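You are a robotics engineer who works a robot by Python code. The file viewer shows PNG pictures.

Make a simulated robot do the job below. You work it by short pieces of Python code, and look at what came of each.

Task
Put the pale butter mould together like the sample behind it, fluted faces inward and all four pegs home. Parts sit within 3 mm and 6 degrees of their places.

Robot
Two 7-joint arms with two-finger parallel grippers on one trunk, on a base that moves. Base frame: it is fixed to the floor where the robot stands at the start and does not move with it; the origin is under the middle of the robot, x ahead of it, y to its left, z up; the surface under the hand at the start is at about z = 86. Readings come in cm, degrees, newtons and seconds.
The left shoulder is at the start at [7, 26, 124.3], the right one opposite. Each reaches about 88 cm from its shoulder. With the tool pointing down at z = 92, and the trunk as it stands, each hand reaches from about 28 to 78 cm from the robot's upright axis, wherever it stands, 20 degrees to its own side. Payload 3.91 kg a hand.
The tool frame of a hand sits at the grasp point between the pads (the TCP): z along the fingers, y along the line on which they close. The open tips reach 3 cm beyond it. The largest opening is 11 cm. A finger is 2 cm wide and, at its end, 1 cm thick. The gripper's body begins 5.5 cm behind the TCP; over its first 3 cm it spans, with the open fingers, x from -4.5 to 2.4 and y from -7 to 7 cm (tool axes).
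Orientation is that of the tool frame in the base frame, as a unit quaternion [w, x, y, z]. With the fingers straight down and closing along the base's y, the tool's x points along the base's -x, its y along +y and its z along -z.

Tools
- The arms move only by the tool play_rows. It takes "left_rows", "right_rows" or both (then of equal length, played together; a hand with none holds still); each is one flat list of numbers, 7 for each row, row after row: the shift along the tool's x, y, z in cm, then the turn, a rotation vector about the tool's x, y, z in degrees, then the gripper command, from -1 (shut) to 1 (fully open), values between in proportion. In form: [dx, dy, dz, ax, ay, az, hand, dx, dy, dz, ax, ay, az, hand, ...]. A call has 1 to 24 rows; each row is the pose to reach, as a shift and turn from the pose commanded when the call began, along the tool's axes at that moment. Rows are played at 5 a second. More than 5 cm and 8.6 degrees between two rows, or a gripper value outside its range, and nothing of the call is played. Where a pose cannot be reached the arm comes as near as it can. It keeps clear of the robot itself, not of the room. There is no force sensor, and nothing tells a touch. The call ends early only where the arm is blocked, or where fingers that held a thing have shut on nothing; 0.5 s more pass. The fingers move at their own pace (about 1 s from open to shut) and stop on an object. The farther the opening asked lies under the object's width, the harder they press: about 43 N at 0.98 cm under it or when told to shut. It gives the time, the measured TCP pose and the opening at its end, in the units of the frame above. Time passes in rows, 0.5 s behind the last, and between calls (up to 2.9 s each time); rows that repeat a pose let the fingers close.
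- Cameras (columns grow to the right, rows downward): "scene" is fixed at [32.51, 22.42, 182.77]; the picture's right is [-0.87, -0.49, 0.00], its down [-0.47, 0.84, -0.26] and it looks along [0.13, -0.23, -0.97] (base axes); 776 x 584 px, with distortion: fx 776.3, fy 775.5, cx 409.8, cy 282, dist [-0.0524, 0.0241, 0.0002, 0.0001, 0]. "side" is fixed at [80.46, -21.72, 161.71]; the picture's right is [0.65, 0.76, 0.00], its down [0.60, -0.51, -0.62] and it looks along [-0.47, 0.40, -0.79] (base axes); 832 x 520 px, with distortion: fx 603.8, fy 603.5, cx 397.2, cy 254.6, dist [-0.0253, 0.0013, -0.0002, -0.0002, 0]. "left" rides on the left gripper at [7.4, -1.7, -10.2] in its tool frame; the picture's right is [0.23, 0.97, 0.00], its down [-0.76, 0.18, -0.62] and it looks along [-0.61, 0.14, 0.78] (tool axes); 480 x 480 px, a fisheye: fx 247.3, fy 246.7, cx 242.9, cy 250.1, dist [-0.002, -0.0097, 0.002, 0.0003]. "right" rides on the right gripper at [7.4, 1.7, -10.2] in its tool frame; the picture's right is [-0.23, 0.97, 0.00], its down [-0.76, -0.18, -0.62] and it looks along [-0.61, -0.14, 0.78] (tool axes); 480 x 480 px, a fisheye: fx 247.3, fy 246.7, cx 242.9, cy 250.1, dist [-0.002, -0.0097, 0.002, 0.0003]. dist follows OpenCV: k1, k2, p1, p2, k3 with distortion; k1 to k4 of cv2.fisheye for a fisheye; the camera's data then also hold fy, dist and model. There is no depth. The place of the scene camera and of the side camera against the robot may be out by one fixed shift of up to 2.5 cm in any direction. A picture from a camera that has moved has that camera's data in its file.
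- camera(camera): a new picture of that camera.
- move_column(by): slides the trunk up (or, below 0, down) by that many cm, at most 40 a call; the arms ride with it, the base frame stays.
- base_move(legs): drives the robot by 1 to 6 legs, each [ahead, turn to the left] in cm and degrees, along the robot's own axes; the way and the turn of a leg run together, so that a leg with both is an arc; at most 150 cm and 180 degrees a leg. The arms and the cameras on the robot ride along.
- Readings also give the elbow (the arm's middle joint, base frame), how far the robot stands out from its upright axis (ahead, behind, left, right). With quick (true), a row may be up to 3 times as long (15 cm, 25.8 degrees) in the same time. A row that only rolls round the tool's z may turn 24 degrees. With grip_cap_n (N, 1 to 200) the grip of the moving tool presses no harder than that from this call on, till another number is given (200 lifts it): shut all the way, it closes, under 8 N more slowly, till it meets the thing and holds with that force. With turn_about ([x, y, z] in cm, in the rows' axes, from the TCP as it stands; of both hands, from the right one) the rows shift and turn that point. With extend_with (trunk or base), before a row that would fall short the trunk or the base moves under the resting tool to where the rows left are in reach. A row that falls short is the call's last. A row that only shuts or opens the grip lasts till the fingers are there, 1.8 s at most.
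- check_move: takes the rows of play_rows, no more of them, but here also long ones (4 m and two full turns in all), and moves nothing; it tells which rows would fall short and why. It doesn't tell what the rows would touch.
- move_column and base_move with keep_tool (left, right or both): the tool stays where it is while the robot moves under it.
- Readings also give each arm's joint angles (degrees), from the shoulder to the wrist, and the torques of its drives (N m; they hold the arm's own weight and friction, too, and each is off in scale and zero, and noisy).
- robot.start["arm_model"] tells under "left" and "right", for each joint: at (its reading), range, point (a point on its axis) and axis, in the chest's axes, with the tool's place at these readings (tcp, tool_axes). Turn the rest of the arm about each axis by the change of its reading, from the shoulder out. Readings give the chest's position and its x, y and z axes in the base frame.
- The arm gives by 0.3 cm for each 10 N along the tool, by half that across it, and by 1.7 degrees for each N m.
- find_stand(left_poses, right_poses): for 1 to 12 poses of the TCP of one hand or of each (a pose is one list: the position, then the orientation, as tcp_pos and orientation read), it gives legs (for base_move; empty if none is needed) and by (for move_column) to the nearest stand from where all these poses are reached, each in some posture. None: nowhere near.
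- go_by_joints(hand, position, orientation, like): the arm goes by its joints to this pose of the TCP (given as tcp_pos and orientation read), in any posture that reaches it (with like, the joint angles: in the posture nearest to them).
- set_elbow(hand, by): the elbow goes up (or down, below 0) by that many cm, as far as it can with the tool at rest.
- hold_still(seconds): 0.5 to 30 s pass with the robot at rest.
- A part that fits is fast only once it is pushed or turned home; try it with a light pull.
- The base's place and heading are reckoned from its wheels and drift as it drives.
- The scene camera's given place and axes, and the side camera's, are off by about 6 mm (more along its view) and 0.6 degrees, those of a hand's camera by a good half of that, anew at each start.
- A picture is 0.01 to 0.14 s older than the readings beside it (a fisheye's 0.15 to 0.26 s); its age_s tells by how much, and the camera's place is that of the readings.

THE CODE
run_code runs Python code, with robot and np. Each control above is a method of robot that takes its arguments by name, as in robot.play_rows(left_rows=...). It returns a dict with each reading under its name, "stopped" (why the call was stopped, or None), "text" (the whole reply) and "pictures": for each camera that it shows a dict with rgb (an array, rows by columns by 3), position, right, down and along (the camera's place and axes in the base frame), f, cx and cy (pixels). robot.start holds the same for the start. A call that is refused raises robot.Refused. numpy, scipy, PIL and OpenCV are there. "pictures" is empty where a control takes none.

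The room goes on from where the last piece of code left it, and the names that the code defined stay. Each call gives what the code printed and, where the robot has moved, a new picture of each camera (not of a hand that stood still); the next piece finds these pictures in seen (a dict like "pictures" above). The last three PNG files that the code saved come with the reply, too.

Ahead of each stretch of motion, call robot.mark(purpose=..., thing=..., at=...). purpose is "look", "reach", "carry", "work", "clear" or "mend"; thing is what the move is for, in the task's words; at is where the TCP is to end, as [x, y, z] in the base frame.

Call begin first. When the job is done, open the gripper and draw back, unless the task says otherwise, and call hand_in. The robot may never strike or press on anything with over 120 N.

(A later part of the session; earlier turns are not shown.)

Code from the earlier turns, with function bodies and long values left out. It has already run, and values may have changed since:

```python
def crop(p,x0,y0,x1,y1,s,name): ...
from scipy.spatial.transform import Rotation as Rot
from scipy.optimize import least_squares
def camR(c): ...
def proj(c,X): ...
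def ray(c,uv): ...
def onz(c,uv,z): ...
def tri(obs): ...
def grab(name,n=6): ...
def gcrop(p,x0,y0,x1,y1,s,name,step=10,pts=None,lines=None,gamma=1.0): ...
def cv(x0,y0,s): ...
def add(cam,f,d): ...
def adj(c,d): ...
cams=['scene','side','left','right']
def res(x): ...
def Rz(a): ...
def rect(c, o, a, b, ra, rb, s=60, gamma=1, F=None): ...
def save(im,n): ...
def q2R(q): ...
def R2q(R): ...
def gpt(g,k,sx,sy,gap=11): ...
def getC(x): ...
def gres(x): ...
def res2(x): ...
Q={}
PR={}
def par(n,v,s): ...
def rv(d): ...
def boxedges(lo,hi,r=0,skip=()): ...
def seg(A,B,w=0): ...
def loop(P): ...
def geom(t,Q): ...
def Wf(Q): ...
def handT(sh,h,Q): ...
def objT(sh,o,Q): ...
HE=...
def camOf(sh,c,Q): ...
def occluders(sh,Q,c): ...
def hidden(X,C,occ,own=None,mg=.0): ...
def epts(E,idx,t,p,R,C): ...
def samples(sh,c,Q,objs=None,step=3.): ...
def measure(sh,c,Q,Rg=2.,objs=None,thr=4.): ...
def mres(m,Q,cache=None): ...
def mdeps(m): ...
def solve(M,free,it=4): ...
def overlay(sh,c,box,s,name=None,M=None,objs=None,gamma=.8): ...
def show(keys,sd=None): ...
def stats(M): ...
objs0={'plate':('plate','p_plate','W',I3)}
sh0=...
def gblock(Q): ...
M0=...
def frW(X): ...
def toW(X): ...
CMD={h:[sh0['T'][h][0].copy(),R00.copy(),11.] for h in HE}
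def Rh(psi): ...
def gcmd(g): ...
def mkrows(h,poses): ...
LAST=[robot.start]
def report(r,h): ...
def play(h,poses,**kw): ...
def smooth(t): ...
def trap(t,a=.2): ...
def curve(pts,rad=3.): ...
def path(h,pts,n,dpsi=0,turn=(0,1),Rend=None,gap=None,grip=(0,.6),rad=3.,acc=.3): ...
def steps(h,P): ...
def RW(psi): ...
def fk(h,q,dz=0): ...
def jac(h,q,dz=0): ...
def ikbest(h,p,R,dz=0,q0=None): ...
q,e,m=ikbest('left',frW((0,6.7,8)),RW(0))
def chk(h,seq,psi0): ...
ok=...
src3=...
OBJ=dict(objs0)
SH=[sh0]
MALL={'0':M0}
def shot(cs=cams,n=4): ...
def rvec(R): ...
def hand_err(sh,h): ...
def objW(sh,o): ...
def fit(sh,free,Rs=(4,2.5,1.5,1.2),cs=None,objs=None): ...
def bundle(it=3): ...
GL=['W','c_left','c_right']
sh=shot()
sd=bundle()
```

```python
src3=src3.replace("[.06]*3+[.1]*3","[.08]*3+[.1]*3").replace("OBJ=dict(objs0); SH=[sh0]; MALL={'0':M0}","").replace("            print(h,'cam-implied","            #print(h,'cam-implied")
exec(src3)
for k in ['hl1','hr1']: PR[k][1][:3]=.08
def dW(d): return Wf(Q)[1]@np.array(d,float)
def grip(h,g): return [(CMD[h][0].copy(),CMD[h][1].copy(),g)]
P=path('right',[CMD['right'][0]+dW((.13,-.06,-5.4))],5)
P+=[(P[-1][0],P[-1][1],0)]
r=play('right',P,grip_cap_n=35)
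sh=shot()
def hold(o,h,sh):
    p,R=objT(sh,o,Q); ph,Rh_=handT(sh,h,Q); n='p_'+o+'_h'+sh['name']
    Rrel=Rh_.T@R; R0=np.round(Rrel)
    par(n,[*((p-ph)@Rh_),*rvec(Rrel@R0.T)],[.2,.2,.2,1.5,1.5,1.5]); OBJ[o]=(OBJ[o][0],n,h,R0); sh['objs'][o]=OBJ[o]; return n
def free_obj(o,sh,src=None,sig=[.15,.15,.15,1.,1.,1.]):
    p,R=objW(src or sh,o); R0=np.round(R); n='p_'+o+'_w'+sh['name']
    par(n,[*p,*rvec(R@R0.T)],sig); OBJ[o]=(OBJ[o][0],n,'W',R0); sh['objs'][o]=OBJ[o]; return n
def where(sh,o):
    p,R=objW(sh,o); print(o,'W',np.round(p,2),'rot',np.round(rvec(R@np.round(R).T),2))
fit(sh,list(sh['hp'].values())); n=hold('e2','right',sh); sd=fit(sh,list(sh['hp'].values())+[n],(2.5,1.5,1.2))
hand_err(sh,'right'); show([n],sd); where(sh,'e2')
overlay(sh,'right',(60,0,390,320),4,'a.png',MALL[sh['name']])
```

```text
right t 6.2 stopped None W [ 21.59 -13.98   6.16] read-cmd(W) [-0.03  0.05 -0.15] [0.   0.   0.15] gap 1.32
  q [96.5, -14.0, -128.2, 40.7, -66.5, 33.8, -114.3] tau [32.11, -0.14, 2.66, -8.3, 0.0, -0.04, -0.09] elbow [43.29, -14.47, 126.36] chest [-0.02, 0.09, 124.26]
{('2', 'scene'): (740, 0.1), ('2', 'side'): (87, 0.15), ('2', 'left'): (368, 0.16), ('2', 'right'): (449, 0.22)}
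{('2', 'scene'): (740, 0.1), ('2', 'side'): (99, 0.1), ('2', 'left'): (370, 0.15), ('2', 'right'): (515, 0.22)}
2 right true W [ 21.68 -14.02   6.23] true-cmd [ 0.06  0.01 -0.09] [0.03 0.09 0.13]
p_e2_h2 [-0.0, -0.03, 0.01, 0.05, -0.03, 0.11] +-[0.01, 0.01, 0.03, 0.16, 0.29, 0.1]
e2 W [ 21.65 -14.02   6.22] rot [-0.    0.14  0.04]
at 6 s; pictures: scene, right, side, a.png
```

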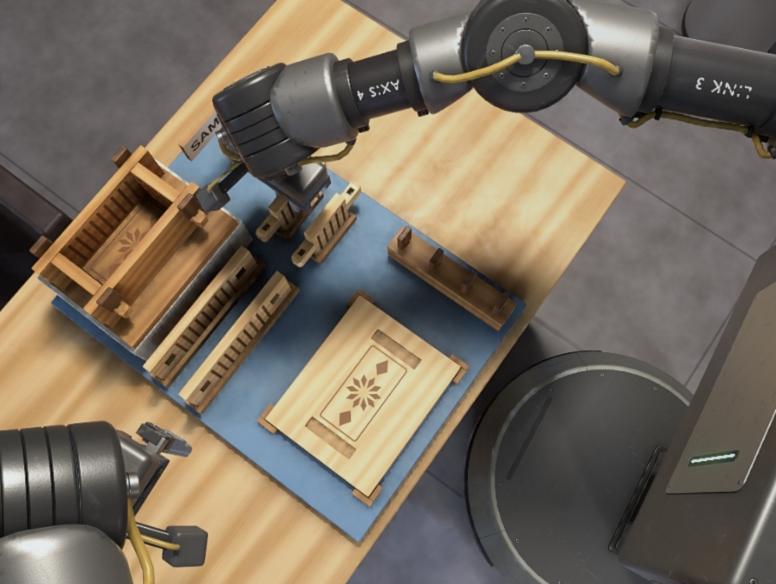

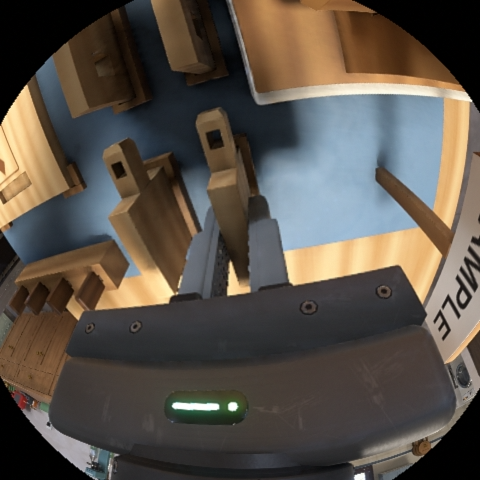

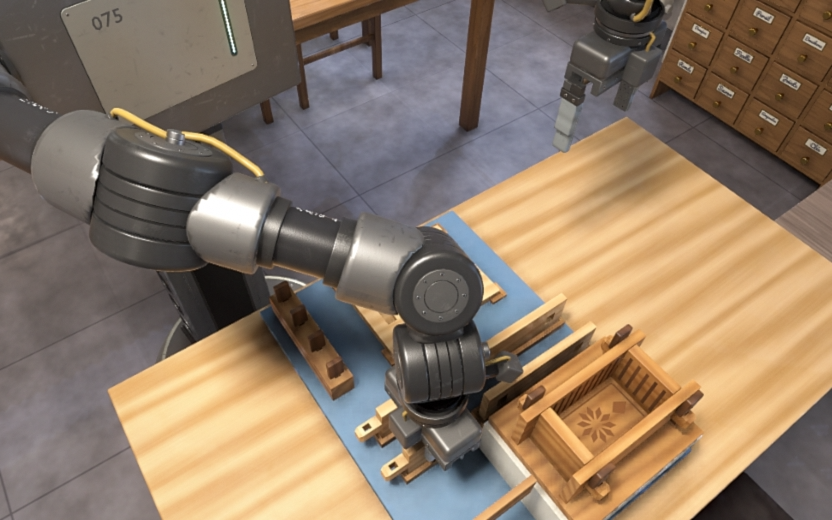

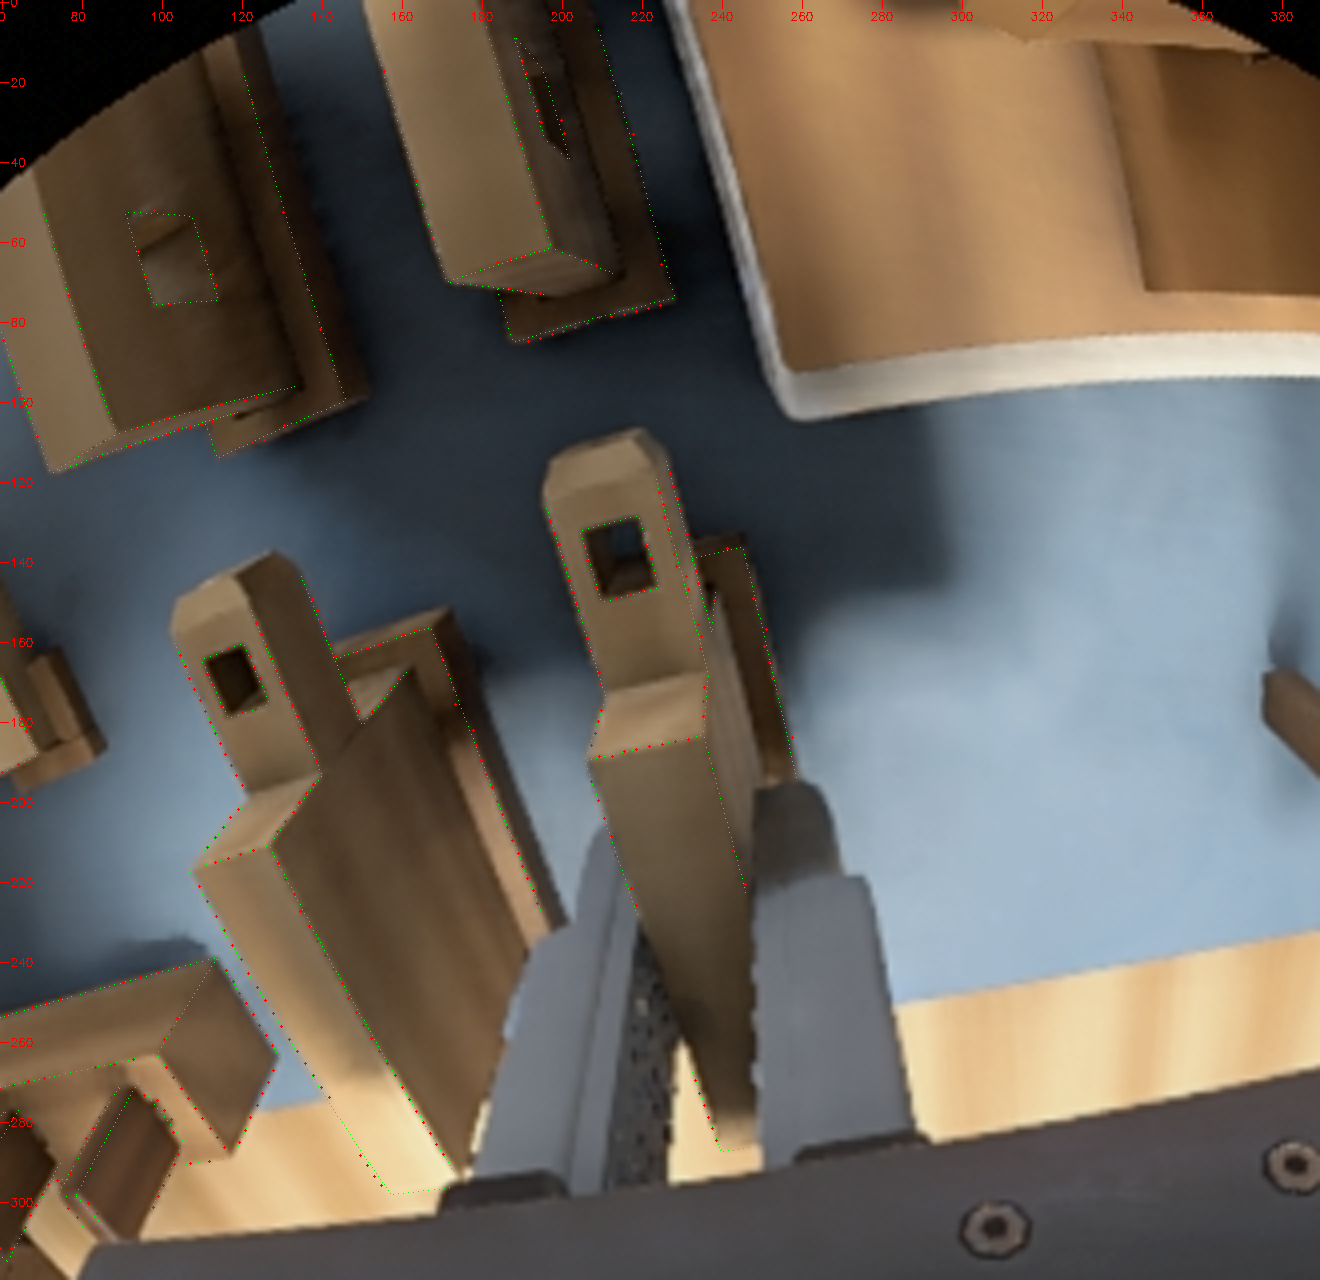

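```python
p0=CMD['right'][0]
P=path('right',[p0+dW((-.15,0,9.8)),frW((0,-6.7,15)),frW((0,-6.7,8.4))],22,dpsi=-90,turn=(.25,.9),rad=4,acc=.25); steps('right',P)
for p,R,g in P[:10]: print(np.round(toW(p),1))
robot.mark(purpose='carry',thing='end piece to the right groove of the base',at=frW((0,-6.7,6.6)).tolist())
r=play('right',P)
sh=shot()
sd=fit(sh,list(sh['hp'].values())); hand_err(sh,'right'); where(sh,'e2')
overlay(sh,'right',(60,0,390,320),4,'a.png',MALL[sh['name']])
overlay(sh,'left',(20,0,180,140),7,'b.png',MALL[sh['name']])
overlay(sh,'side',(320,230,460,370),8,'c.png',MALL[sh['name']])
```

```text
max step 2.2 7.15
[ 21.6 -14.    6.5]
[ 21.6 -14.    7.1]
[ 21.6 -14.    8.1]
[ 21.6 -14.    9.5]
[ 21.5 -14.   11.3]
[ 21.4 -14.   13.4]
[ 20.3 -13.6  15.3]
[ 18.3 -13.   15.9]
[ 16.3 -12.3  15.8]
[ 14.2 -11.5  15.7]
right t 8.9 stopped stopped in row 10 (right hand): the held thing left the tool; the commanded pose is now the measured one W [ 15.03 -11.78  15.61] read-cmd(W) [15.03 -5.08  7.21] [-2.400e-01 -1.000e-02  6.667e+01] gap 0.0
  q [109.1, -8.5, -115.5, 65.9, -71.6, 28.5, -75.7] tau [31.24, 3.41, 4.59, -6.72, -0.25, -0.08, -0.03] elbow [42.42, -17.58, 135.11] chest [0.02, 0.1, 124.34]
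time: 8.9
left_tcp_pos: [53.11, 34.77, 116.68]
left_orientation: [0.001, 0.0, 1.0, 0.0]
left_finger_gap: 11.0
left_joint angles: [129.6, 38.3, -120.7, 95.1, -83.6, 29.6, 140.1]
left_joint torques: [17.14, -2.73, 9.19, -4.28, -0.15, 0.11, -0.23]
left_elbow: [32.11, 47.37, 143.12]
right_tcp_pos: [57.85, 0.87, 104.32]
right_orientation: [0.002, 0.864, 0.504, 0.0]
right_finger_gap: 0.0
right_joint angles: [109.1, -8.5, -115.5, 65.9, -71.6, 28.5, -75.7]
right_joint torques: [31.24, 3.41, 4.59, -6.72, -0.25, -0.08, -0.03]
right_elbow: [42.42, -17.58, 135.11]
right joints allow a turn about the tool's z of: [250.0, -120.0]
trunk travel left (down, up): [-75.3, 18.7]
robot x, y, heading: [-0.02, -0.11, -0.1]
stands out: [65.5, 28.4, 55.6, 32.5]
chest position: [0.02, 0.1, 124.34]
chest axes: [[1.0, 0.0, -0.0004], [0.0, 1.0, -0.0001], [0.0004, 0.0001, 1.0]]
stopped in row 10 (right hand): the held thing left the tool; the commanded pose is now the measured one
{('3', 'scene'): (661, 0.09), ('3', 'side'): (400, 0.12), ('3', 'left'): (369, 0.16), ('3', 'right'): (524, 0.17)}
3 right true W [ 15.21 -11.69  15.72] true-cmd [15.21 -4.99  7.32] [-0.29 -0.11 66.37]
e2 W [ 15.18 -11.68  15.71] rot [ -0.14  -0.22 -23.71]
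at 9 s; pictures: scene, right, side, a.png, b.png, c.png
```

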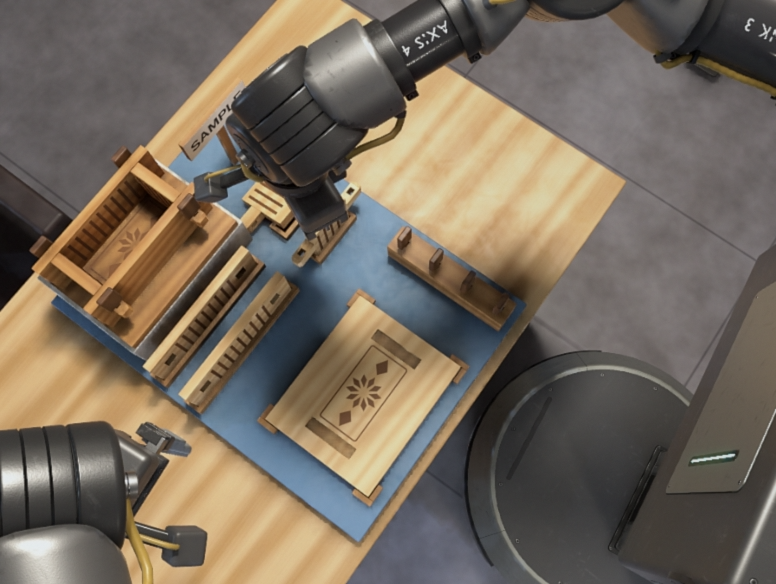

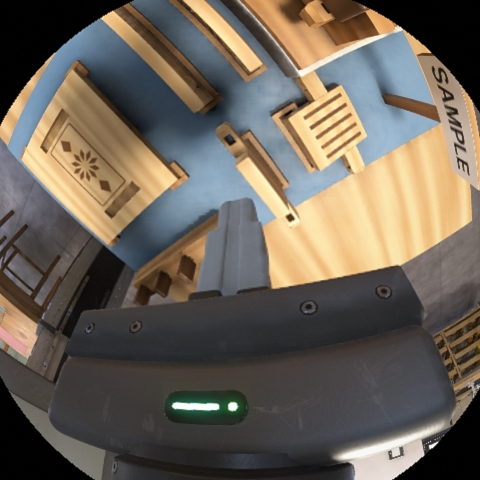

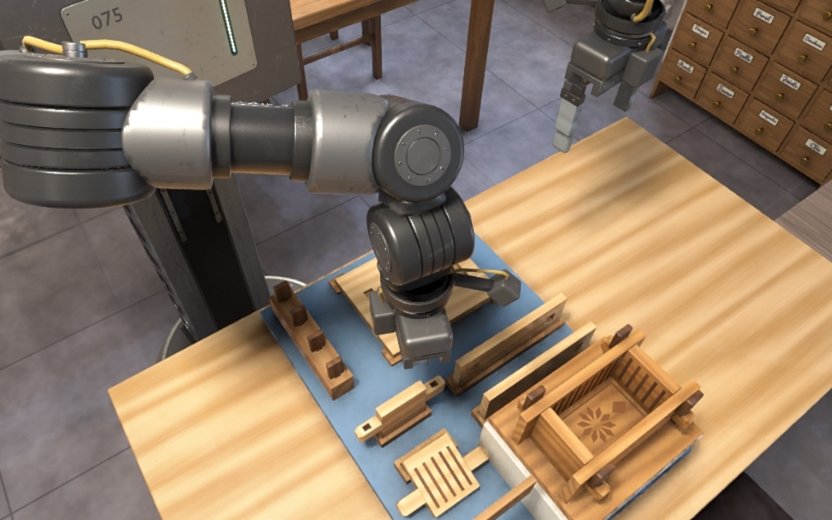

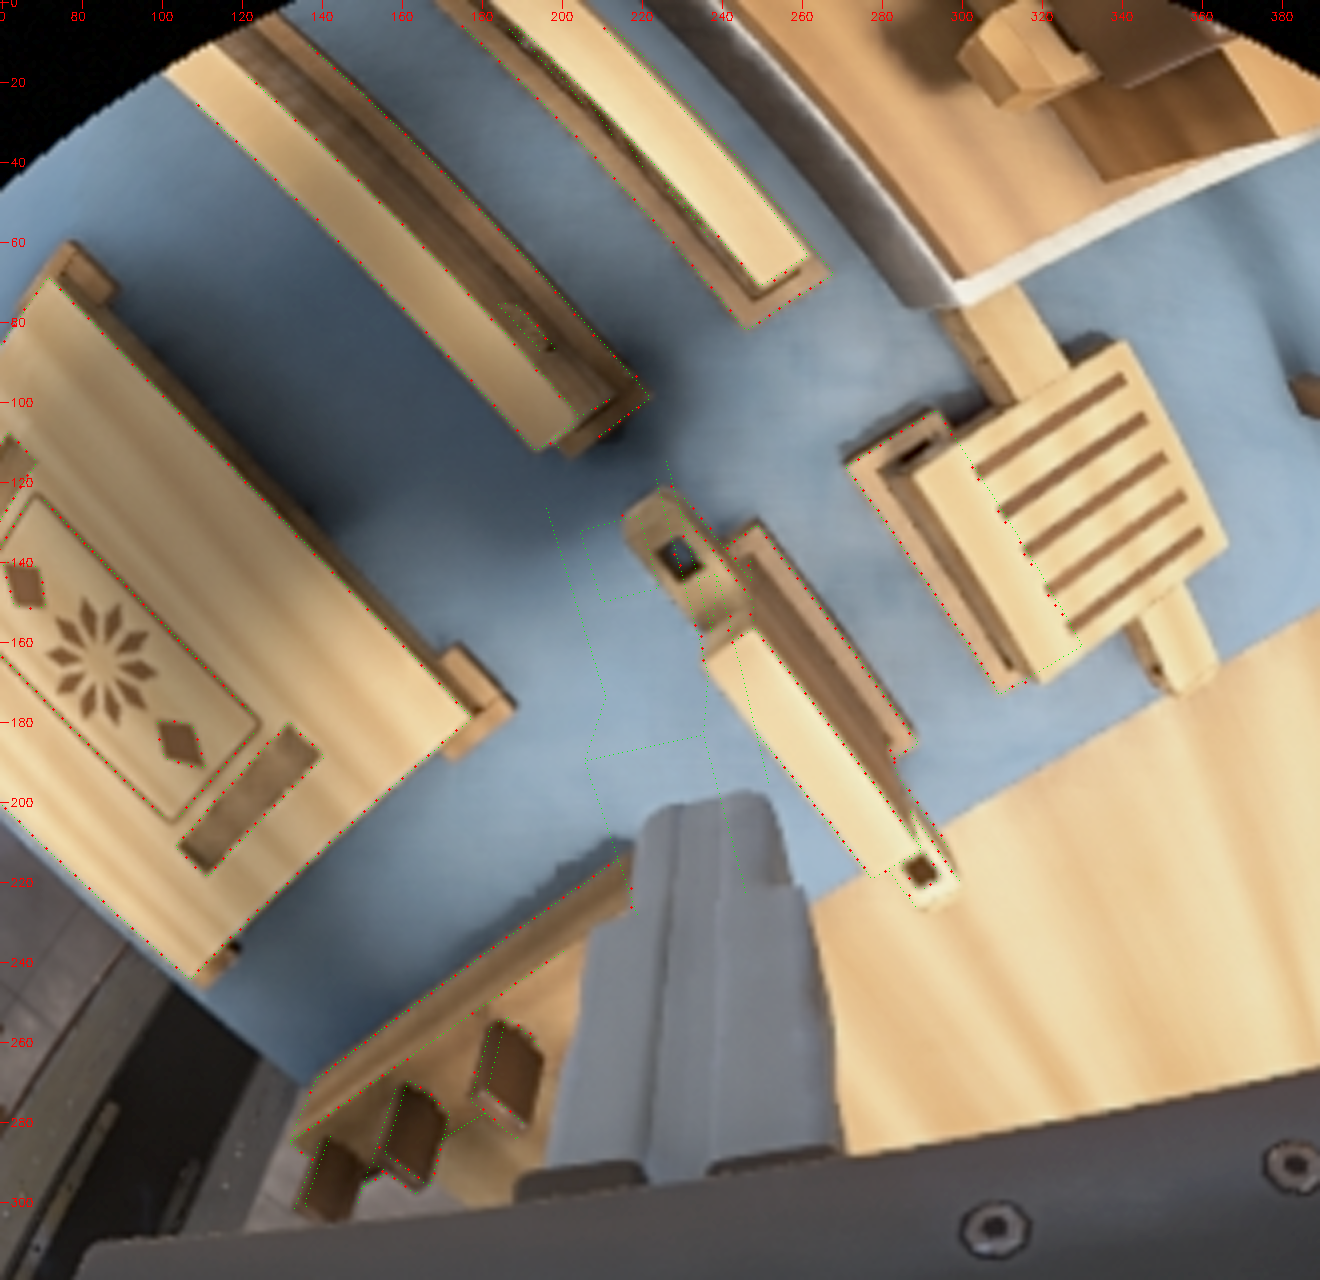

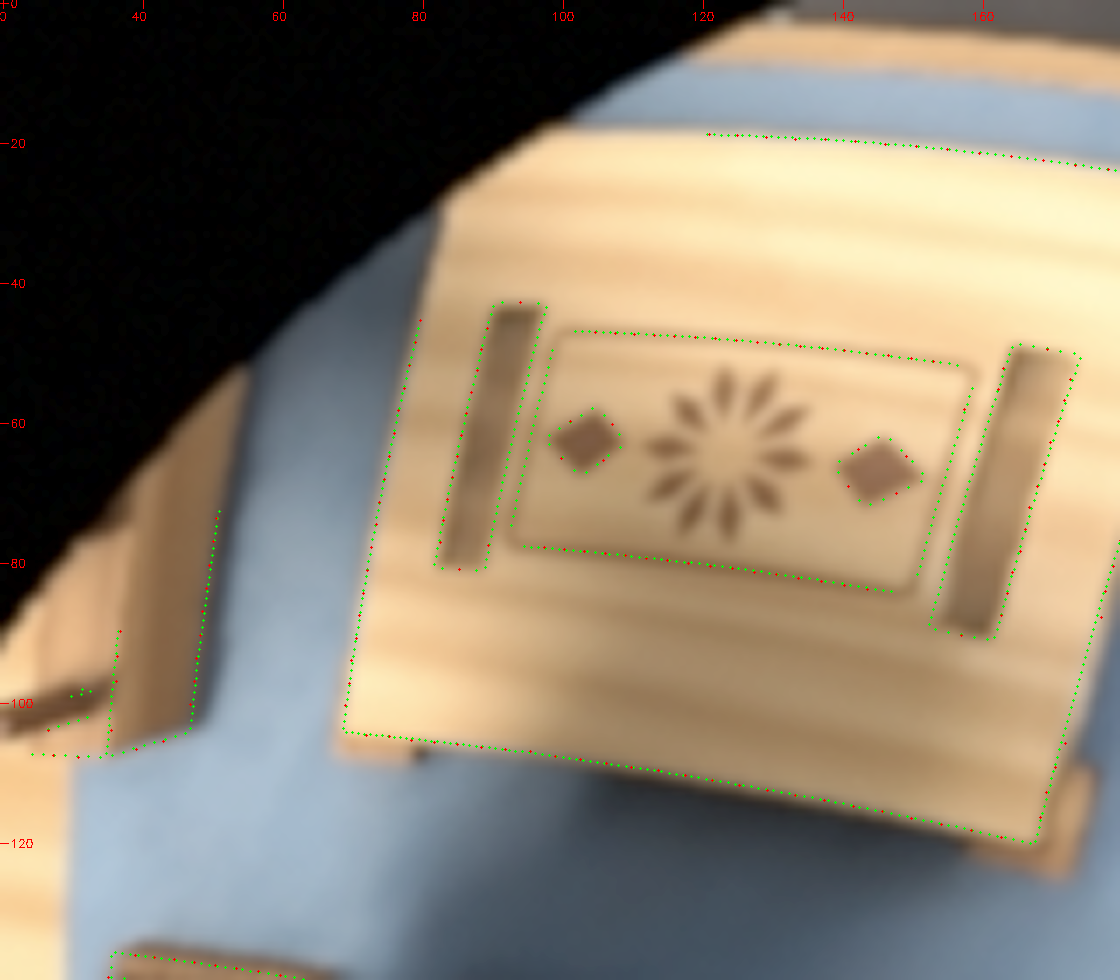

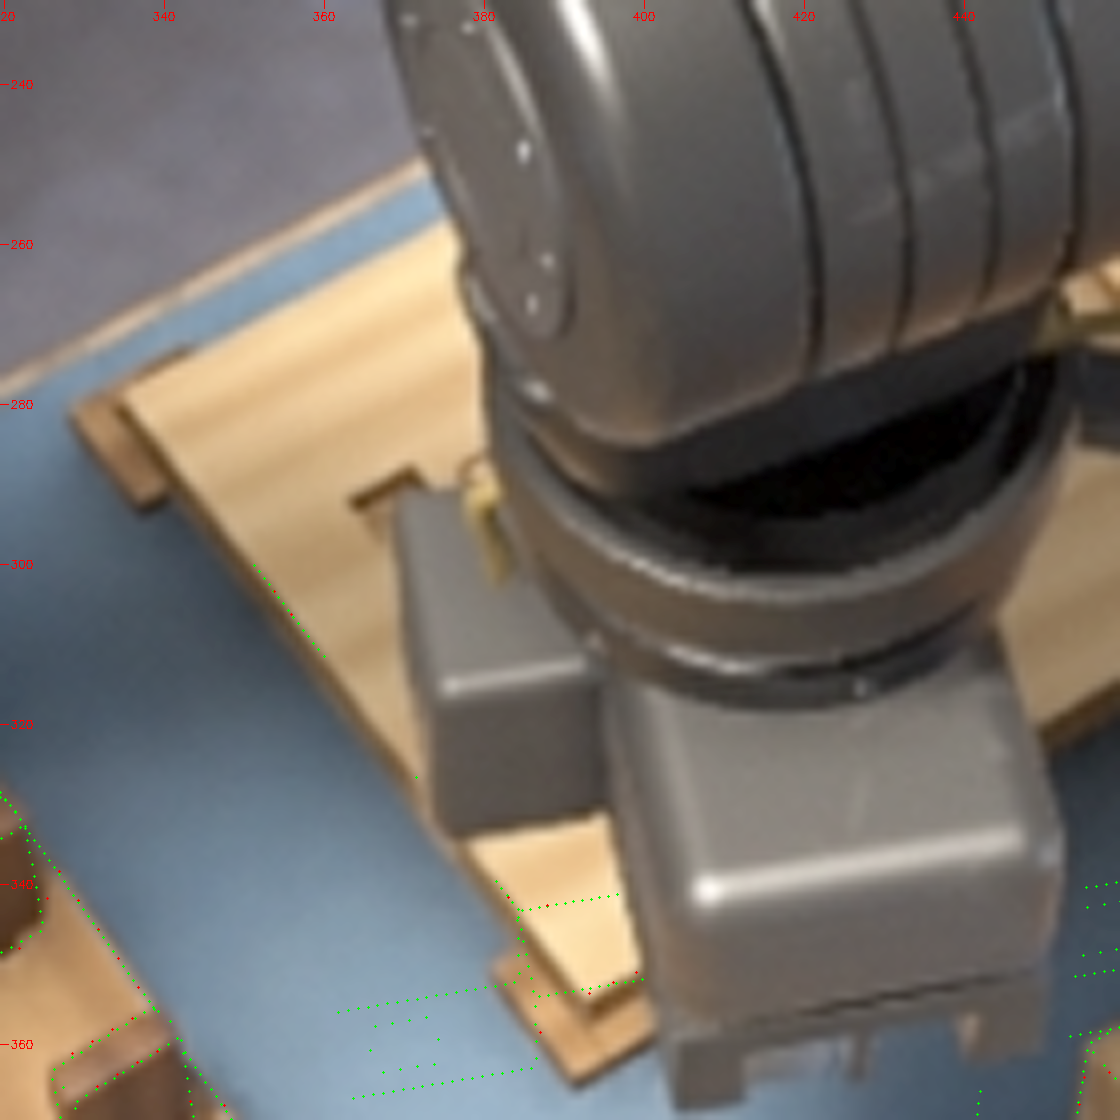

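```python
print(mkrows('right',P)[6::7])
pt,Rt=handT(sh,'right',Q); CMD['right']=[pt.copy(),Rt.copy(),0.]; sh['cmd']['right']=[pt.copy(),Rt.copy(),0.]
cr=camOf(sh,'right',Q); f=cv(60,0,4)
cs_=camOf(sh,'side',Q)
obs=[(cr,f(1127,340),(-.68,3.26,0)),(cr,f(1229,545),(-.68,-3.26,0)),(cr,f(912,473),(-.68,3.26,None)),(cr,f(1040,684),(-.68,-3.26,None)),(cr,f(1070,366),(-.68,3.26,-1.98)),(cr,f(1012,404),(-.68,3.26,-3.74)),(cs_,np.array([480,486.]),(-.68,3.26,0))]
Ry=rv([0,90,0])
def rr(x): return np.concatenate([proj(c,frW(x[:3]+rv(x[3:6])@Ry@np.array([a[0],a[1],-x[6] if a[2] is None else a[2]])))[0]-uv for c,uv,a in obs])
s_=least_squares(rr,[28,-14,-.7,0,14,0,7.5]); print(np.round(s_.x,2),np.round(s_.fun,1))
par('p_e2_f',s_.x[:6],[.3,.3,.3,3,3,3]); Q['d_end'][2]=s_.x[6]; PR['d_end'][0][2]=s_.x[6]
OBJ['e2']=('end','p_e2_f','W',np.round(Ry)); sh['objs']['e2']=OBJ['e2']
n1=free_obj('e1',sh)
sd=fit(sh,list(sh['hp'].values())+['p_e2_f',n1],(2,1.5,1.2)); sd=bundle()
show(GL+['d_end','p_e2_f',n1,'p_te2','d_holder','p_holder'],sd); hand_err(sh,'right')
overlay(sh,'right',(250,50,410,210),7,'a.png',MALL[sh['name']])
overlay(sh,'side',(380,410,560,520),7,'b.png',MALL[sh['name']])
gcrop(sh['pics']['right'],350,30,480,220,6,'c.png')
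```

```text
[-1.0, -1.0, -1.0, -1.0, -1.0, -1.0, -1.0, -1.0, -1.0, -1.0, -1.0, -1.0, -1.0, -1.0, -1.0, -1.0, -1.0, -1.0, -1.0, -1.0, -1.0, -1.0]
[ 28.13 -14.24  -0.67  -0.83  13.55  -0.94   7.2 ] [-0.7 -0.4  0.3  0.  -0.5 -0.2 -0.  -0.6 -0.1  1.2  1.5 -0.4 -0.5 -0.5]
{('3', 'scene'): (686, 0.09), ('3', 'side'): (469, 0.11), ('3', 'left'): (388, 0.17), ('3', 'right'): (675, 0.15)}
W [44.16, 14.19, 88.71, -6.22] +-[0.03, 0.03, 0.07, 0.05]
c_left [0.01, -0.19, -0.38, -0.29, 0.11, -0.05] +-[0.02, 0.01, 0.06, 0.05, 0.07, 0.06]
c_right [-0.03, 0.39, 0.19, 0.49, -0.33, 0.12] +-[0.02, 0.01, 0.06, 0.04, 0.05, 0.06]
d_end [0.68, 3.26, 7.23, 1.99, 3.77, 5.0, 0.48, 0.37, 1.2] +-[0.0, 0.01, 0.02, 0.01, 0.01, 0.01, 0.0, 0.0, 0.0]
p_e2_f [28.1, -14.21, -0.65, 0.02, 15.14, -0.79] +-[0.03, 0.02, 0.04, 0.29, 0.39, 0.11]
p_e1_w3 [16.03, -14.02, 6.2, 0.0, 0.09, 0.01] +-[0.02, 0.02, 0.02, 0.17, 0.16, 0.06]
p_te2 [21.53, -14.02, -0.02, 0.0, 0.0, 0.03] +-[0.02, 0.02, 0.02, 0.0, 0.0, 0.11]
d_holder [8.71, 1.69, 3.57] +-[0.02, 0.0, 0.01]
p_holder [-0.31, -18.03, 2.21, 0.0, 0.0, 0.15] +-[0.02, 0.02, 0.01, 0.0, 0.0, 0.03]
3 right true W [ 15.22 -11.7   15.67] true-cmd [-0.   -0.03 -0.03] [-0.03  0.07  0.05]
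at 9 s; pictures: a.png, b.png, c.png
```

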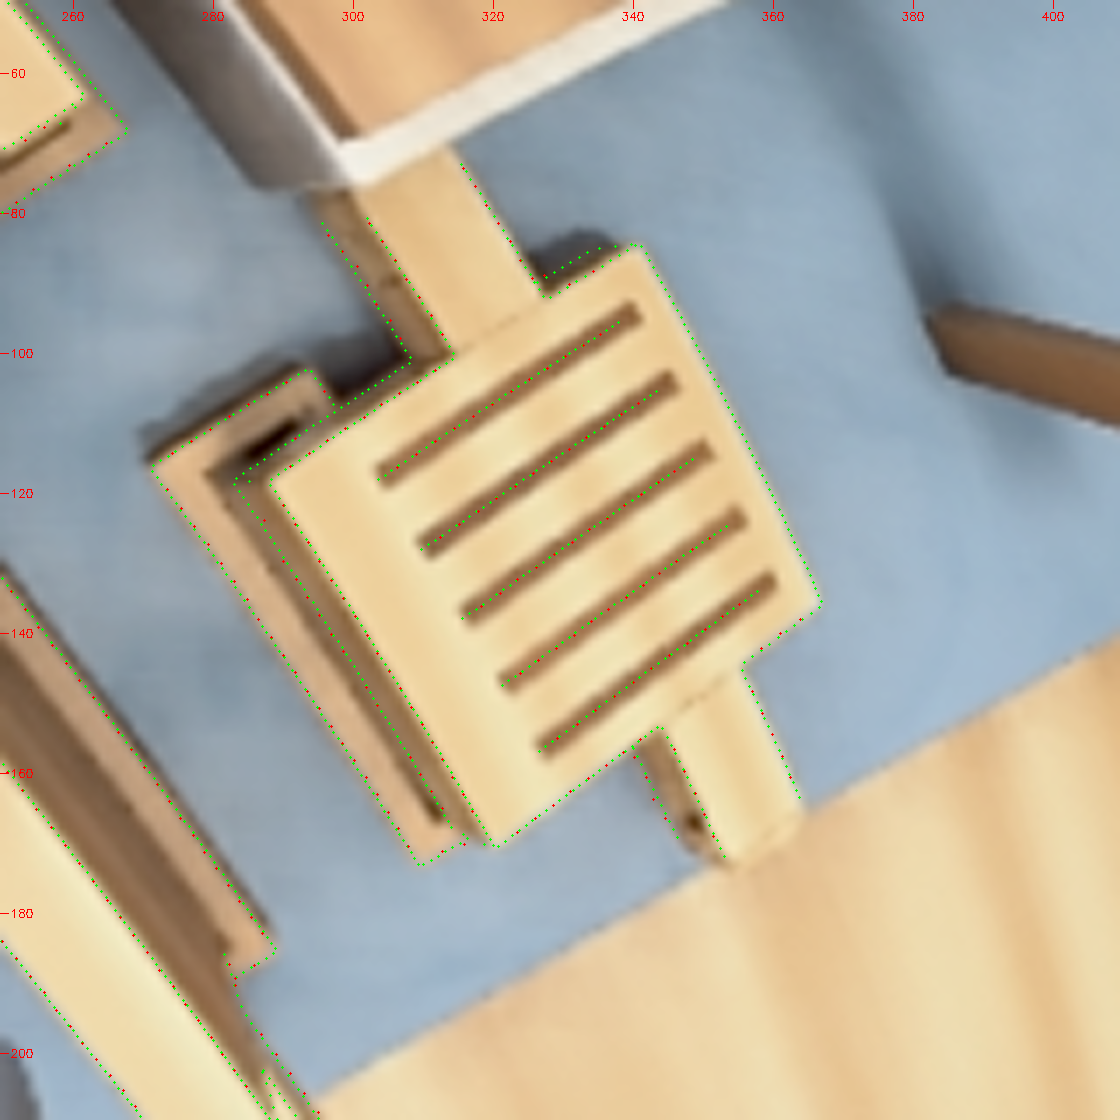

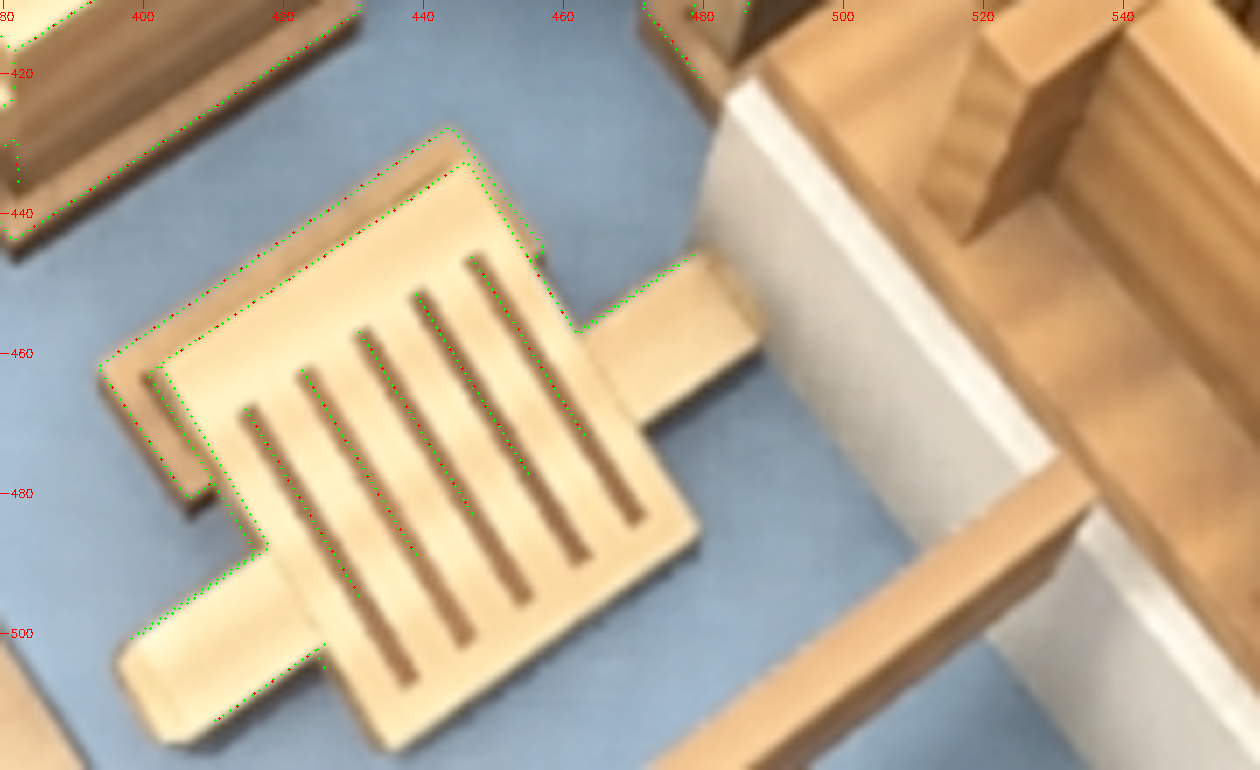

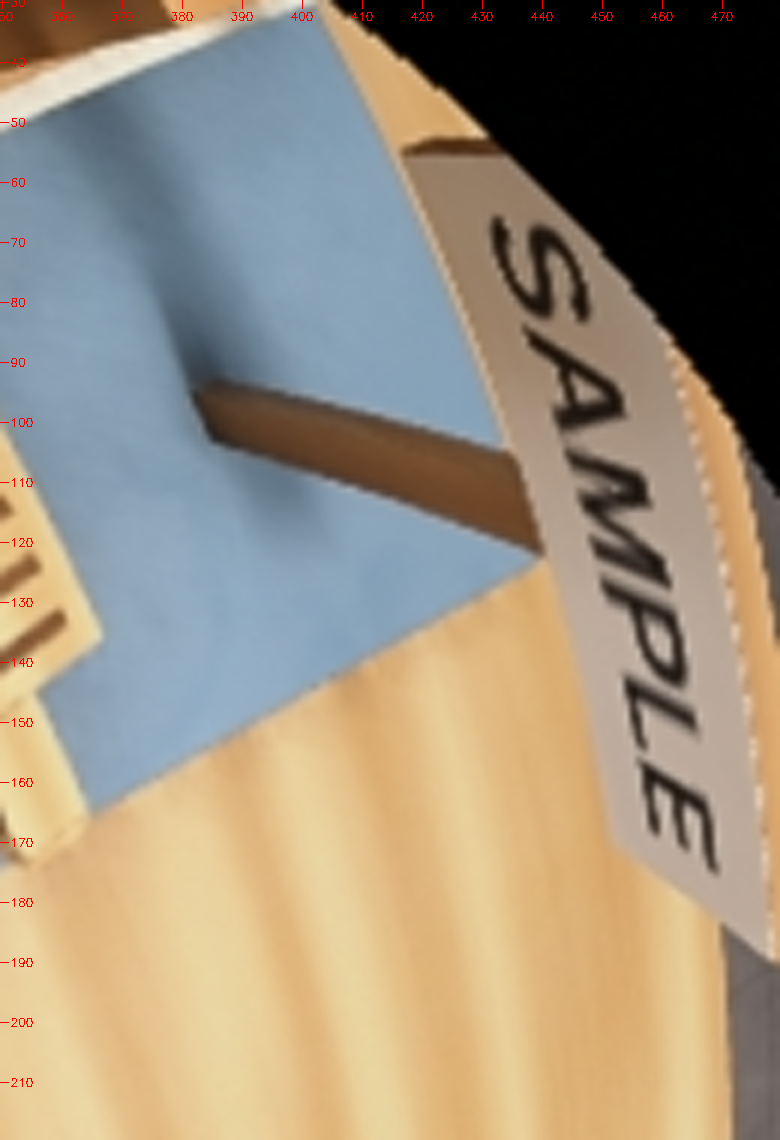

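```python
pe,Re=objT(sh,'e2',Q)
# tool in the piece's frame: closing along its length, 113 degrees from its down axis
b=np.radians(23)
Rte=np.stack([[-np.sin(b),0,np.cos(b)],[0,-1,0],[np.cos(b),0,np.sin(b)]],1)
print(np.linalg.det(Rte))
Rg_=Re@Rte; gp=pe+Re@[0,0,-5.5]; pg=gp-Rg_[:,2]*2.52
print('tool axes W',np.round(Wf(Q)[1].T@Rg_,3).T,'tcp',toW(pg))
for a in [(-1,4.1,3),(1,4.1,3),(1,-5.6,0),(-4.5,0,-5.5),(2.4,-5.7,-5.5),(10,2,-11)]: print(a,np.round(toW(pg+Rg_@a),2))
qr=LAST[0]['right_joint angles']
q,e,m=ikbest('right',pg,Rg_,0,qr); print(np.round(q),e,m)
pte=(pg-pe)@Re
for eps in (40,50,60):
  for top in [(3,3,14.5),(6,0,14.5)]:
    Rp=Wf(Q)[1]@rv([-(90-eps),0,0])@rv([0,0,90]); pp=frW(top)
    q1,e,m=ikbest('right',pp+Rp@pte,Rp@Rte,0,q); print(eps,top,'R',np.round(q1),round(e,2),round(m),np.round(toW(fk('right',q1)[2][[3,5]])).tolist())
    RL=Rp@Rh(-270); q2,e,m=ikbest('left',pp,RL,0,[105,20,-120,110,-60,-20,0]); print('     L',np.round(q2),round(e,2),round(m),np.round(toW(fk('left',q2)[2][[3,5]])).tolist())
```

```text
1.0000000000000002
tool axes W [[ 0.991 -0.013  0.137]
 [-0.014 -1.     0.001]
 [ 0.137 -0.003 -0.991]] tcp [ 22.44596447 -14.12781376   3.28685024]
(-1, 4.1, 3) [ 21.81 -18.22   0.18]
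(1, 4.1, 3) [ 23.79 -18.25   0.46]
(1, -5.6, 0) [23.51 -8.54  3.42]
(-4.5, 0, -5.5) [ 17.24 -14.05   8.12]
(2.4, -5.7, -5.5) [24.15 -8.44  9.06]
(10, 2, -11) [ 30.82 -16.22  15.55]
[  94.  -10. -122.   49.  -64.   17.  -19.] 3.449091281688989e-14 12.832780402161816
40 (3, 3, 14.5) R [  72.   21.  -88.  109.  -26.  -11. -104.] 0.0 35 [[3.0, -51.0, 24.0], [3.0, -20.0, 21.0]]
     L [ 90.  53. -98. 112. -40.  25. -28.] 0.0 32 [[-16.0, 39.0, 35.0], [3.0, 18.0, 27.0]]
40 (6, 0, 14.5) R [  72.   25.  -87.  106.  -27.   -5. -106.] 0.0 38 [[3.0, -53.0, 25.0], [6.0, -23.0, 21.0]]
     L [ 91.  46. -98. 107. -39.  25. -26.] 0.0 37 [[-13.0, 36.0, 35.0], [6.0, 15.0, 27.0]]
50 (3, 3, 14.5) R [  63.   22.  -85.  106.  -17.   -7. -115.] 0.0 38 [[1.0, -52.0, 19.0], [3.0, -21.0, 17.0]]
     L [  98.   49. -104.  114.  -45.   21.  -24.] 0.0 30 [[-14.0, 37.0, 39.0], [3.0, 15.0, 29.0]]
50 (6, 0, 14.5) R [  63.   26.  -84.  104.  -19.   -1. -115.] 0.0 40 [[0.0, -54.0, 20.0], [6.0, -24.0, 17.0]]
     L [  98.   42. -104.  108.  -44.   21.  -22.] 0.0 36 [[-11.0, 34.0, 39.0], [6.0, 12.0, 29.0]]
60 (3, 3, 14.5) R [  55.   22.  -84.  102.   -8.    0. -123.] 0.0 42 [[-2.0, -52.0, 15.0], [3.0, -21.0, 12.0]]
     L [ 105.   43. -109.  115.  -49.   18.  -19.] 0.0 29 [[-12.0, 34.0, 42.0], [3.0, 12.0, 31.0]]
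60 (6, 0, 14.5) R [  56.   25.  -82.  100.  -10.    6. -123.] 0.0 44 [[-2.0, -54.0, 16.0], [6.0, -24.0, 12.0]]
     L [ 104.   37. -109.  109.  -48.   19.  -18.] 0.0 35 [[-9.0, 31.0, 43.0], [6.0, 9.0, 31.0]]
at 9 s; pictures: none, as the robot has not moved
```

```python
hov=pg-Rg_[:,2]*3.2
P=path('right',[pg-Rg_[:,2]*11.5,hov],14,dpsi=-67,turn=(0,.75),Rend=Rg_,gap=8.2,grip=(0,.4),rad=4); steps('right',P)
t=robot.check_move(right_rows=mkrows('right',P+[(pg,Rg_,8.2)]))['text']; print(t)
for p,R,g in P: print(np.round(toW(p+R@[0,0,3]),1),np.round(toW(p+R@[8.2,1.9,-11.2]),1),np.round(toW(p+R@[2.4,-5.7,-5.5]),1))
if 'every row' in t:
    robot.mark(purpose='mend',thing='fallen end piece',at=pg.tolist())
    r=play('right',P,grip_cap_n=200)
    sh=shot(); sd=fit(sh,list(sh['hp'].values())); sd=bundle(2); show(GL+['d_end','p_e2_f'],sd); hand_err(sh,'right')
    overlay(sh,'right',(100,60,380,320),4,'a.png',MALL[sh['name']])
```

```text
max step 1.39 7.32
every row is in reach
[ 15.4 -11.7  12.7] [20.6 -5.2 26.9] [11.3 -7.  21.1]
[ 15.9 -11.9  12.6] [21.7 -6.1 26.9] [12.3 -6.8 21. ]
[ 16.7 -12.3  12.5] [22.9 -7.2 26.9] [13.6 -6.7 20.8]
[ 17.8 -12.7  12.3] [24.4 -8.6 26.8] [15.3 -6.8 20.6]
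[ 19.1 -13.2  12. ] [ 25.9 -10.1  26.6] [17.2 -7.1 20.3]
[ 20.2 -13.7  11.2] [ 27.2 -11.5  26. ] [19.  -7.5 19.6]
[ 21.  -14.   10.1] [ 28.  -12.9  25.1] [20.5 -7.7 18.6]
[ 21.5 -14.1   8.8] [ 28.3 -14.1  23.9] [21.7 -8.  17.4]
[ 21.8 -14.1   7.5] [ 28.3 -15.2  22.6] [22.6 -8.2 16.1]
[ 22.1 -14.1   6.1] [ 28.3 -16.   21.3] [23.3 -8.4 14.8]
[ 22.2 -14.1   5. ] [ 28.4 -16.1  20.2] [23.5 -8.4 13.7]
[ 22.3 -14.1   4.1] [ 28.5 -16.1  19.3] [23.6 -8.4 12.9]
[ 22.4 -14.1   3.6] [ 28.6 -16.1  18.8] [23.7 -8.4 12.4]
[ 22.4 -14.1   3.5] [ 28.6 -16.1  18.7] [23.7 -8.4 12.2]
right t 12.0 stopped None W [ 21.84 -14.11   6.22] read-cmd(W) [-0.17  0.   -0.24] [-0.04  0.04  0.44] gap 8.18
  q [95.1, -8.0, -114.0, 51.1, -70.6, 12.0, -21.8] tau [32.38, -0.3, 3.5, -5.98, -0.01, -0.24, 0.05] elbow [44.05, -17.96, 126.37] chest [0.0, 0.1, 124.34]
{('4', 'scene'): (727, 0.09), ('4', 'side'): (146, 0.09), ('4', 'left'): (391, 0.15), ('4', 'right'): (414, 0.17)}
W [44.16, 14.19, 88.69, -6.24] +-[0.03, 0.02, 0.07, 0.05]
c_left [0.02, -0.19, -0.39, -0.3, 0.12, -0.03] +-[0.02, 0.01, 0.06, 0.05, 0.06, 0.06]
c_right [-0.02, 0.39, 0.19, 0.49, -0.35, 0.14] +-[0.02, 0.01, 0.06, 0.04, 0.05, 0.06]
d_end [0.68, 3.26, 7.23, 1.98, 3.77, 5.01, 0.48, 0.37, 1.2] +-[0.0, 0.0, 0.01, 0.01, 0.01, 0.01, 0.0, 0.0, 0.0]
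p_e2_f [28.09, -14.22, -0.68, -0.19, 15.6, -0.84] +-[0.03, 0.02, 0.03, 0.19, 0.26, 0.05]
4 right true W [ 21.87 -14.1    6.44] true-cmd [-0.15  0.   -0.04] [-0.14  0.18  0.41]
at 12 s; pictures: scene, right, side, a.png
```

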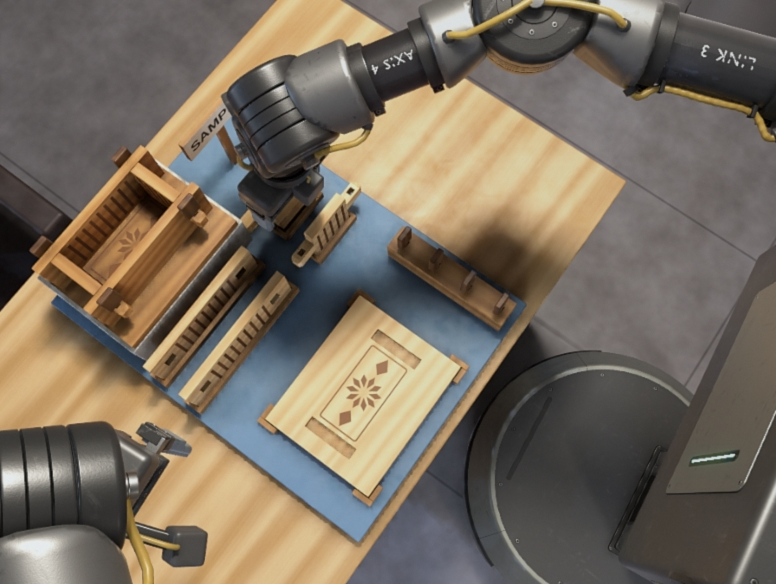

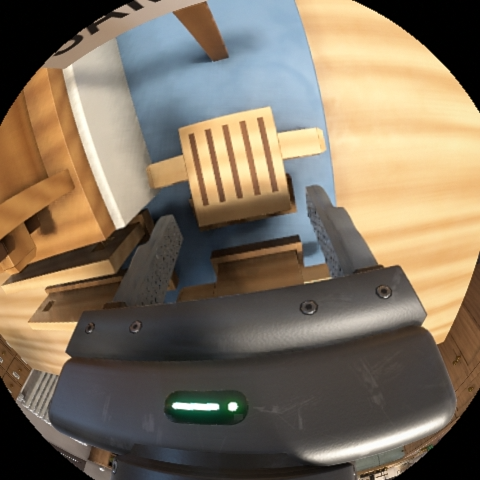

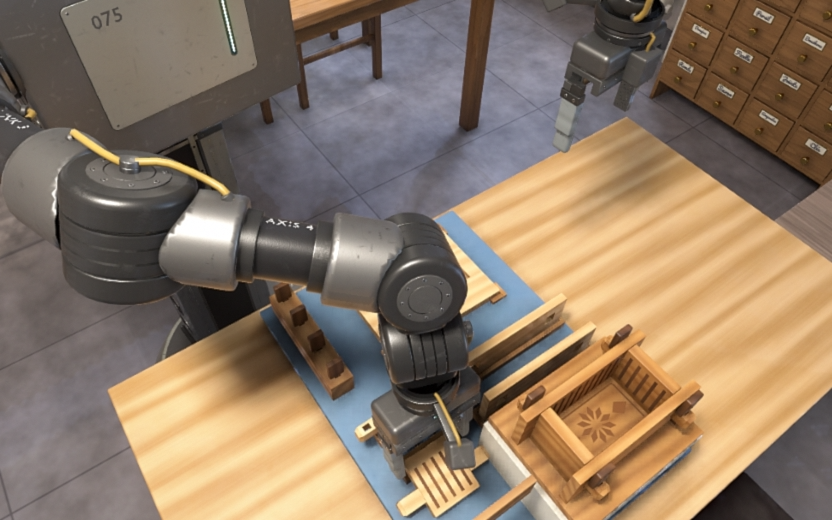

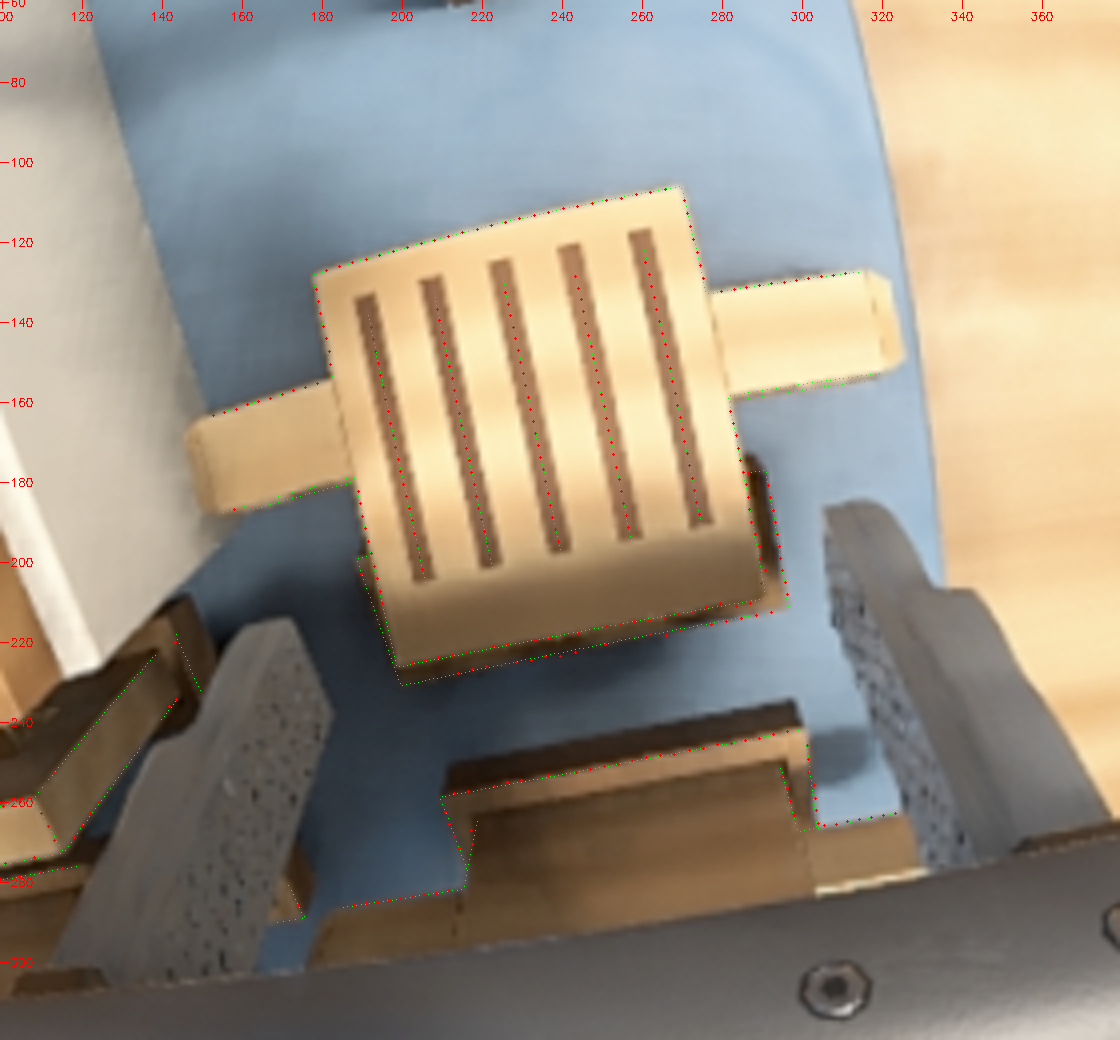

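```python
P=path('right',[pg+dW((0,-.1,0.02))],4,dpsi=-.3)
P+=[(P[-1][0],P[-1][1],0)]
r=play('right',P)
sh=shot(); fit(sh,list(sh['hp'].values())); 
def hold(o,h,sh,sig=[.2,.2,.2,1.5,1.5,1.5]):
    p,R=objT(sh,o,Q); ph,Rh_=handT(sh,h,Q); n='p_'+o+'_h'+h[0]+sh['name']
    Rrel=Rh_.T@R; R0=np.round(Rrel)
    if abs(np.linalg.det(R0)-1)>1e-6 or np.abs(R0).sum()!=3: R0=Rrel
    par(n,[*((p-ph)@Rh_),*rvec(Rrel@R0.T)],sig); OBJ[o]=(OBJ[o][0],n,h,R0); sh['objs'][o]=OBJ[o]; return n
n=hold('e2','right',sh); sd=fit(sh,list(sh['hp'].values())+[n],(4,2.5,1.5,1.2))
hand_err(sh,'right'); show([n],sd); where(sh,'e2')
overlay(sh,'right',(100,60,380,320),4,'a.png',MALL[sh['name']])
```

```text
right t 14.2 stopped None W [ 22.1  -14.2    3.48] read-cmd(W) [-0.36  0.01  0.15] [ 0.02 -0.07 -0.06] gap 6.47
  q [91.9, -9.4, -115.9, 46.7, -68.4, 11.7, -23.0] tau [29.01, -2.09, 3.23, -4.29, 0.16, 0.09, -0.12] elbow [44.16, -17.08, 124.47] chest [-0.2, 0.11, 124.35]
{('5', 'scene'): (705, 0.09), ('5', 'side'): (111, 0.11), ('5', 'left'): (383, 0.13), ('5', 'right'): (314, 0.39)}
{('5', 'scene'): (708, 0.09), ('5', 'side'): (109, 0.08), ('5', 'left'): (384, 0.13), ('5', 'right'): (315, 0.11)}
5 right true W [ 22.31 -14.29   3.37] true-cmd [-0.15 -0.07  0.03] [-0.06 -0.   -0.04]
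p_e2_hr5 [5.22, -0.11, 4.8, -0.59, -23.76, -1.03] +-[0.01, 0.01, 0.02, 0.3, 0.33, 0.06]
e2 W [ 28.14 -14.3   -0.67] rot [-0.65 15.91 -0.12]
at 14 s; pictures: scene, right, side, a.png
```

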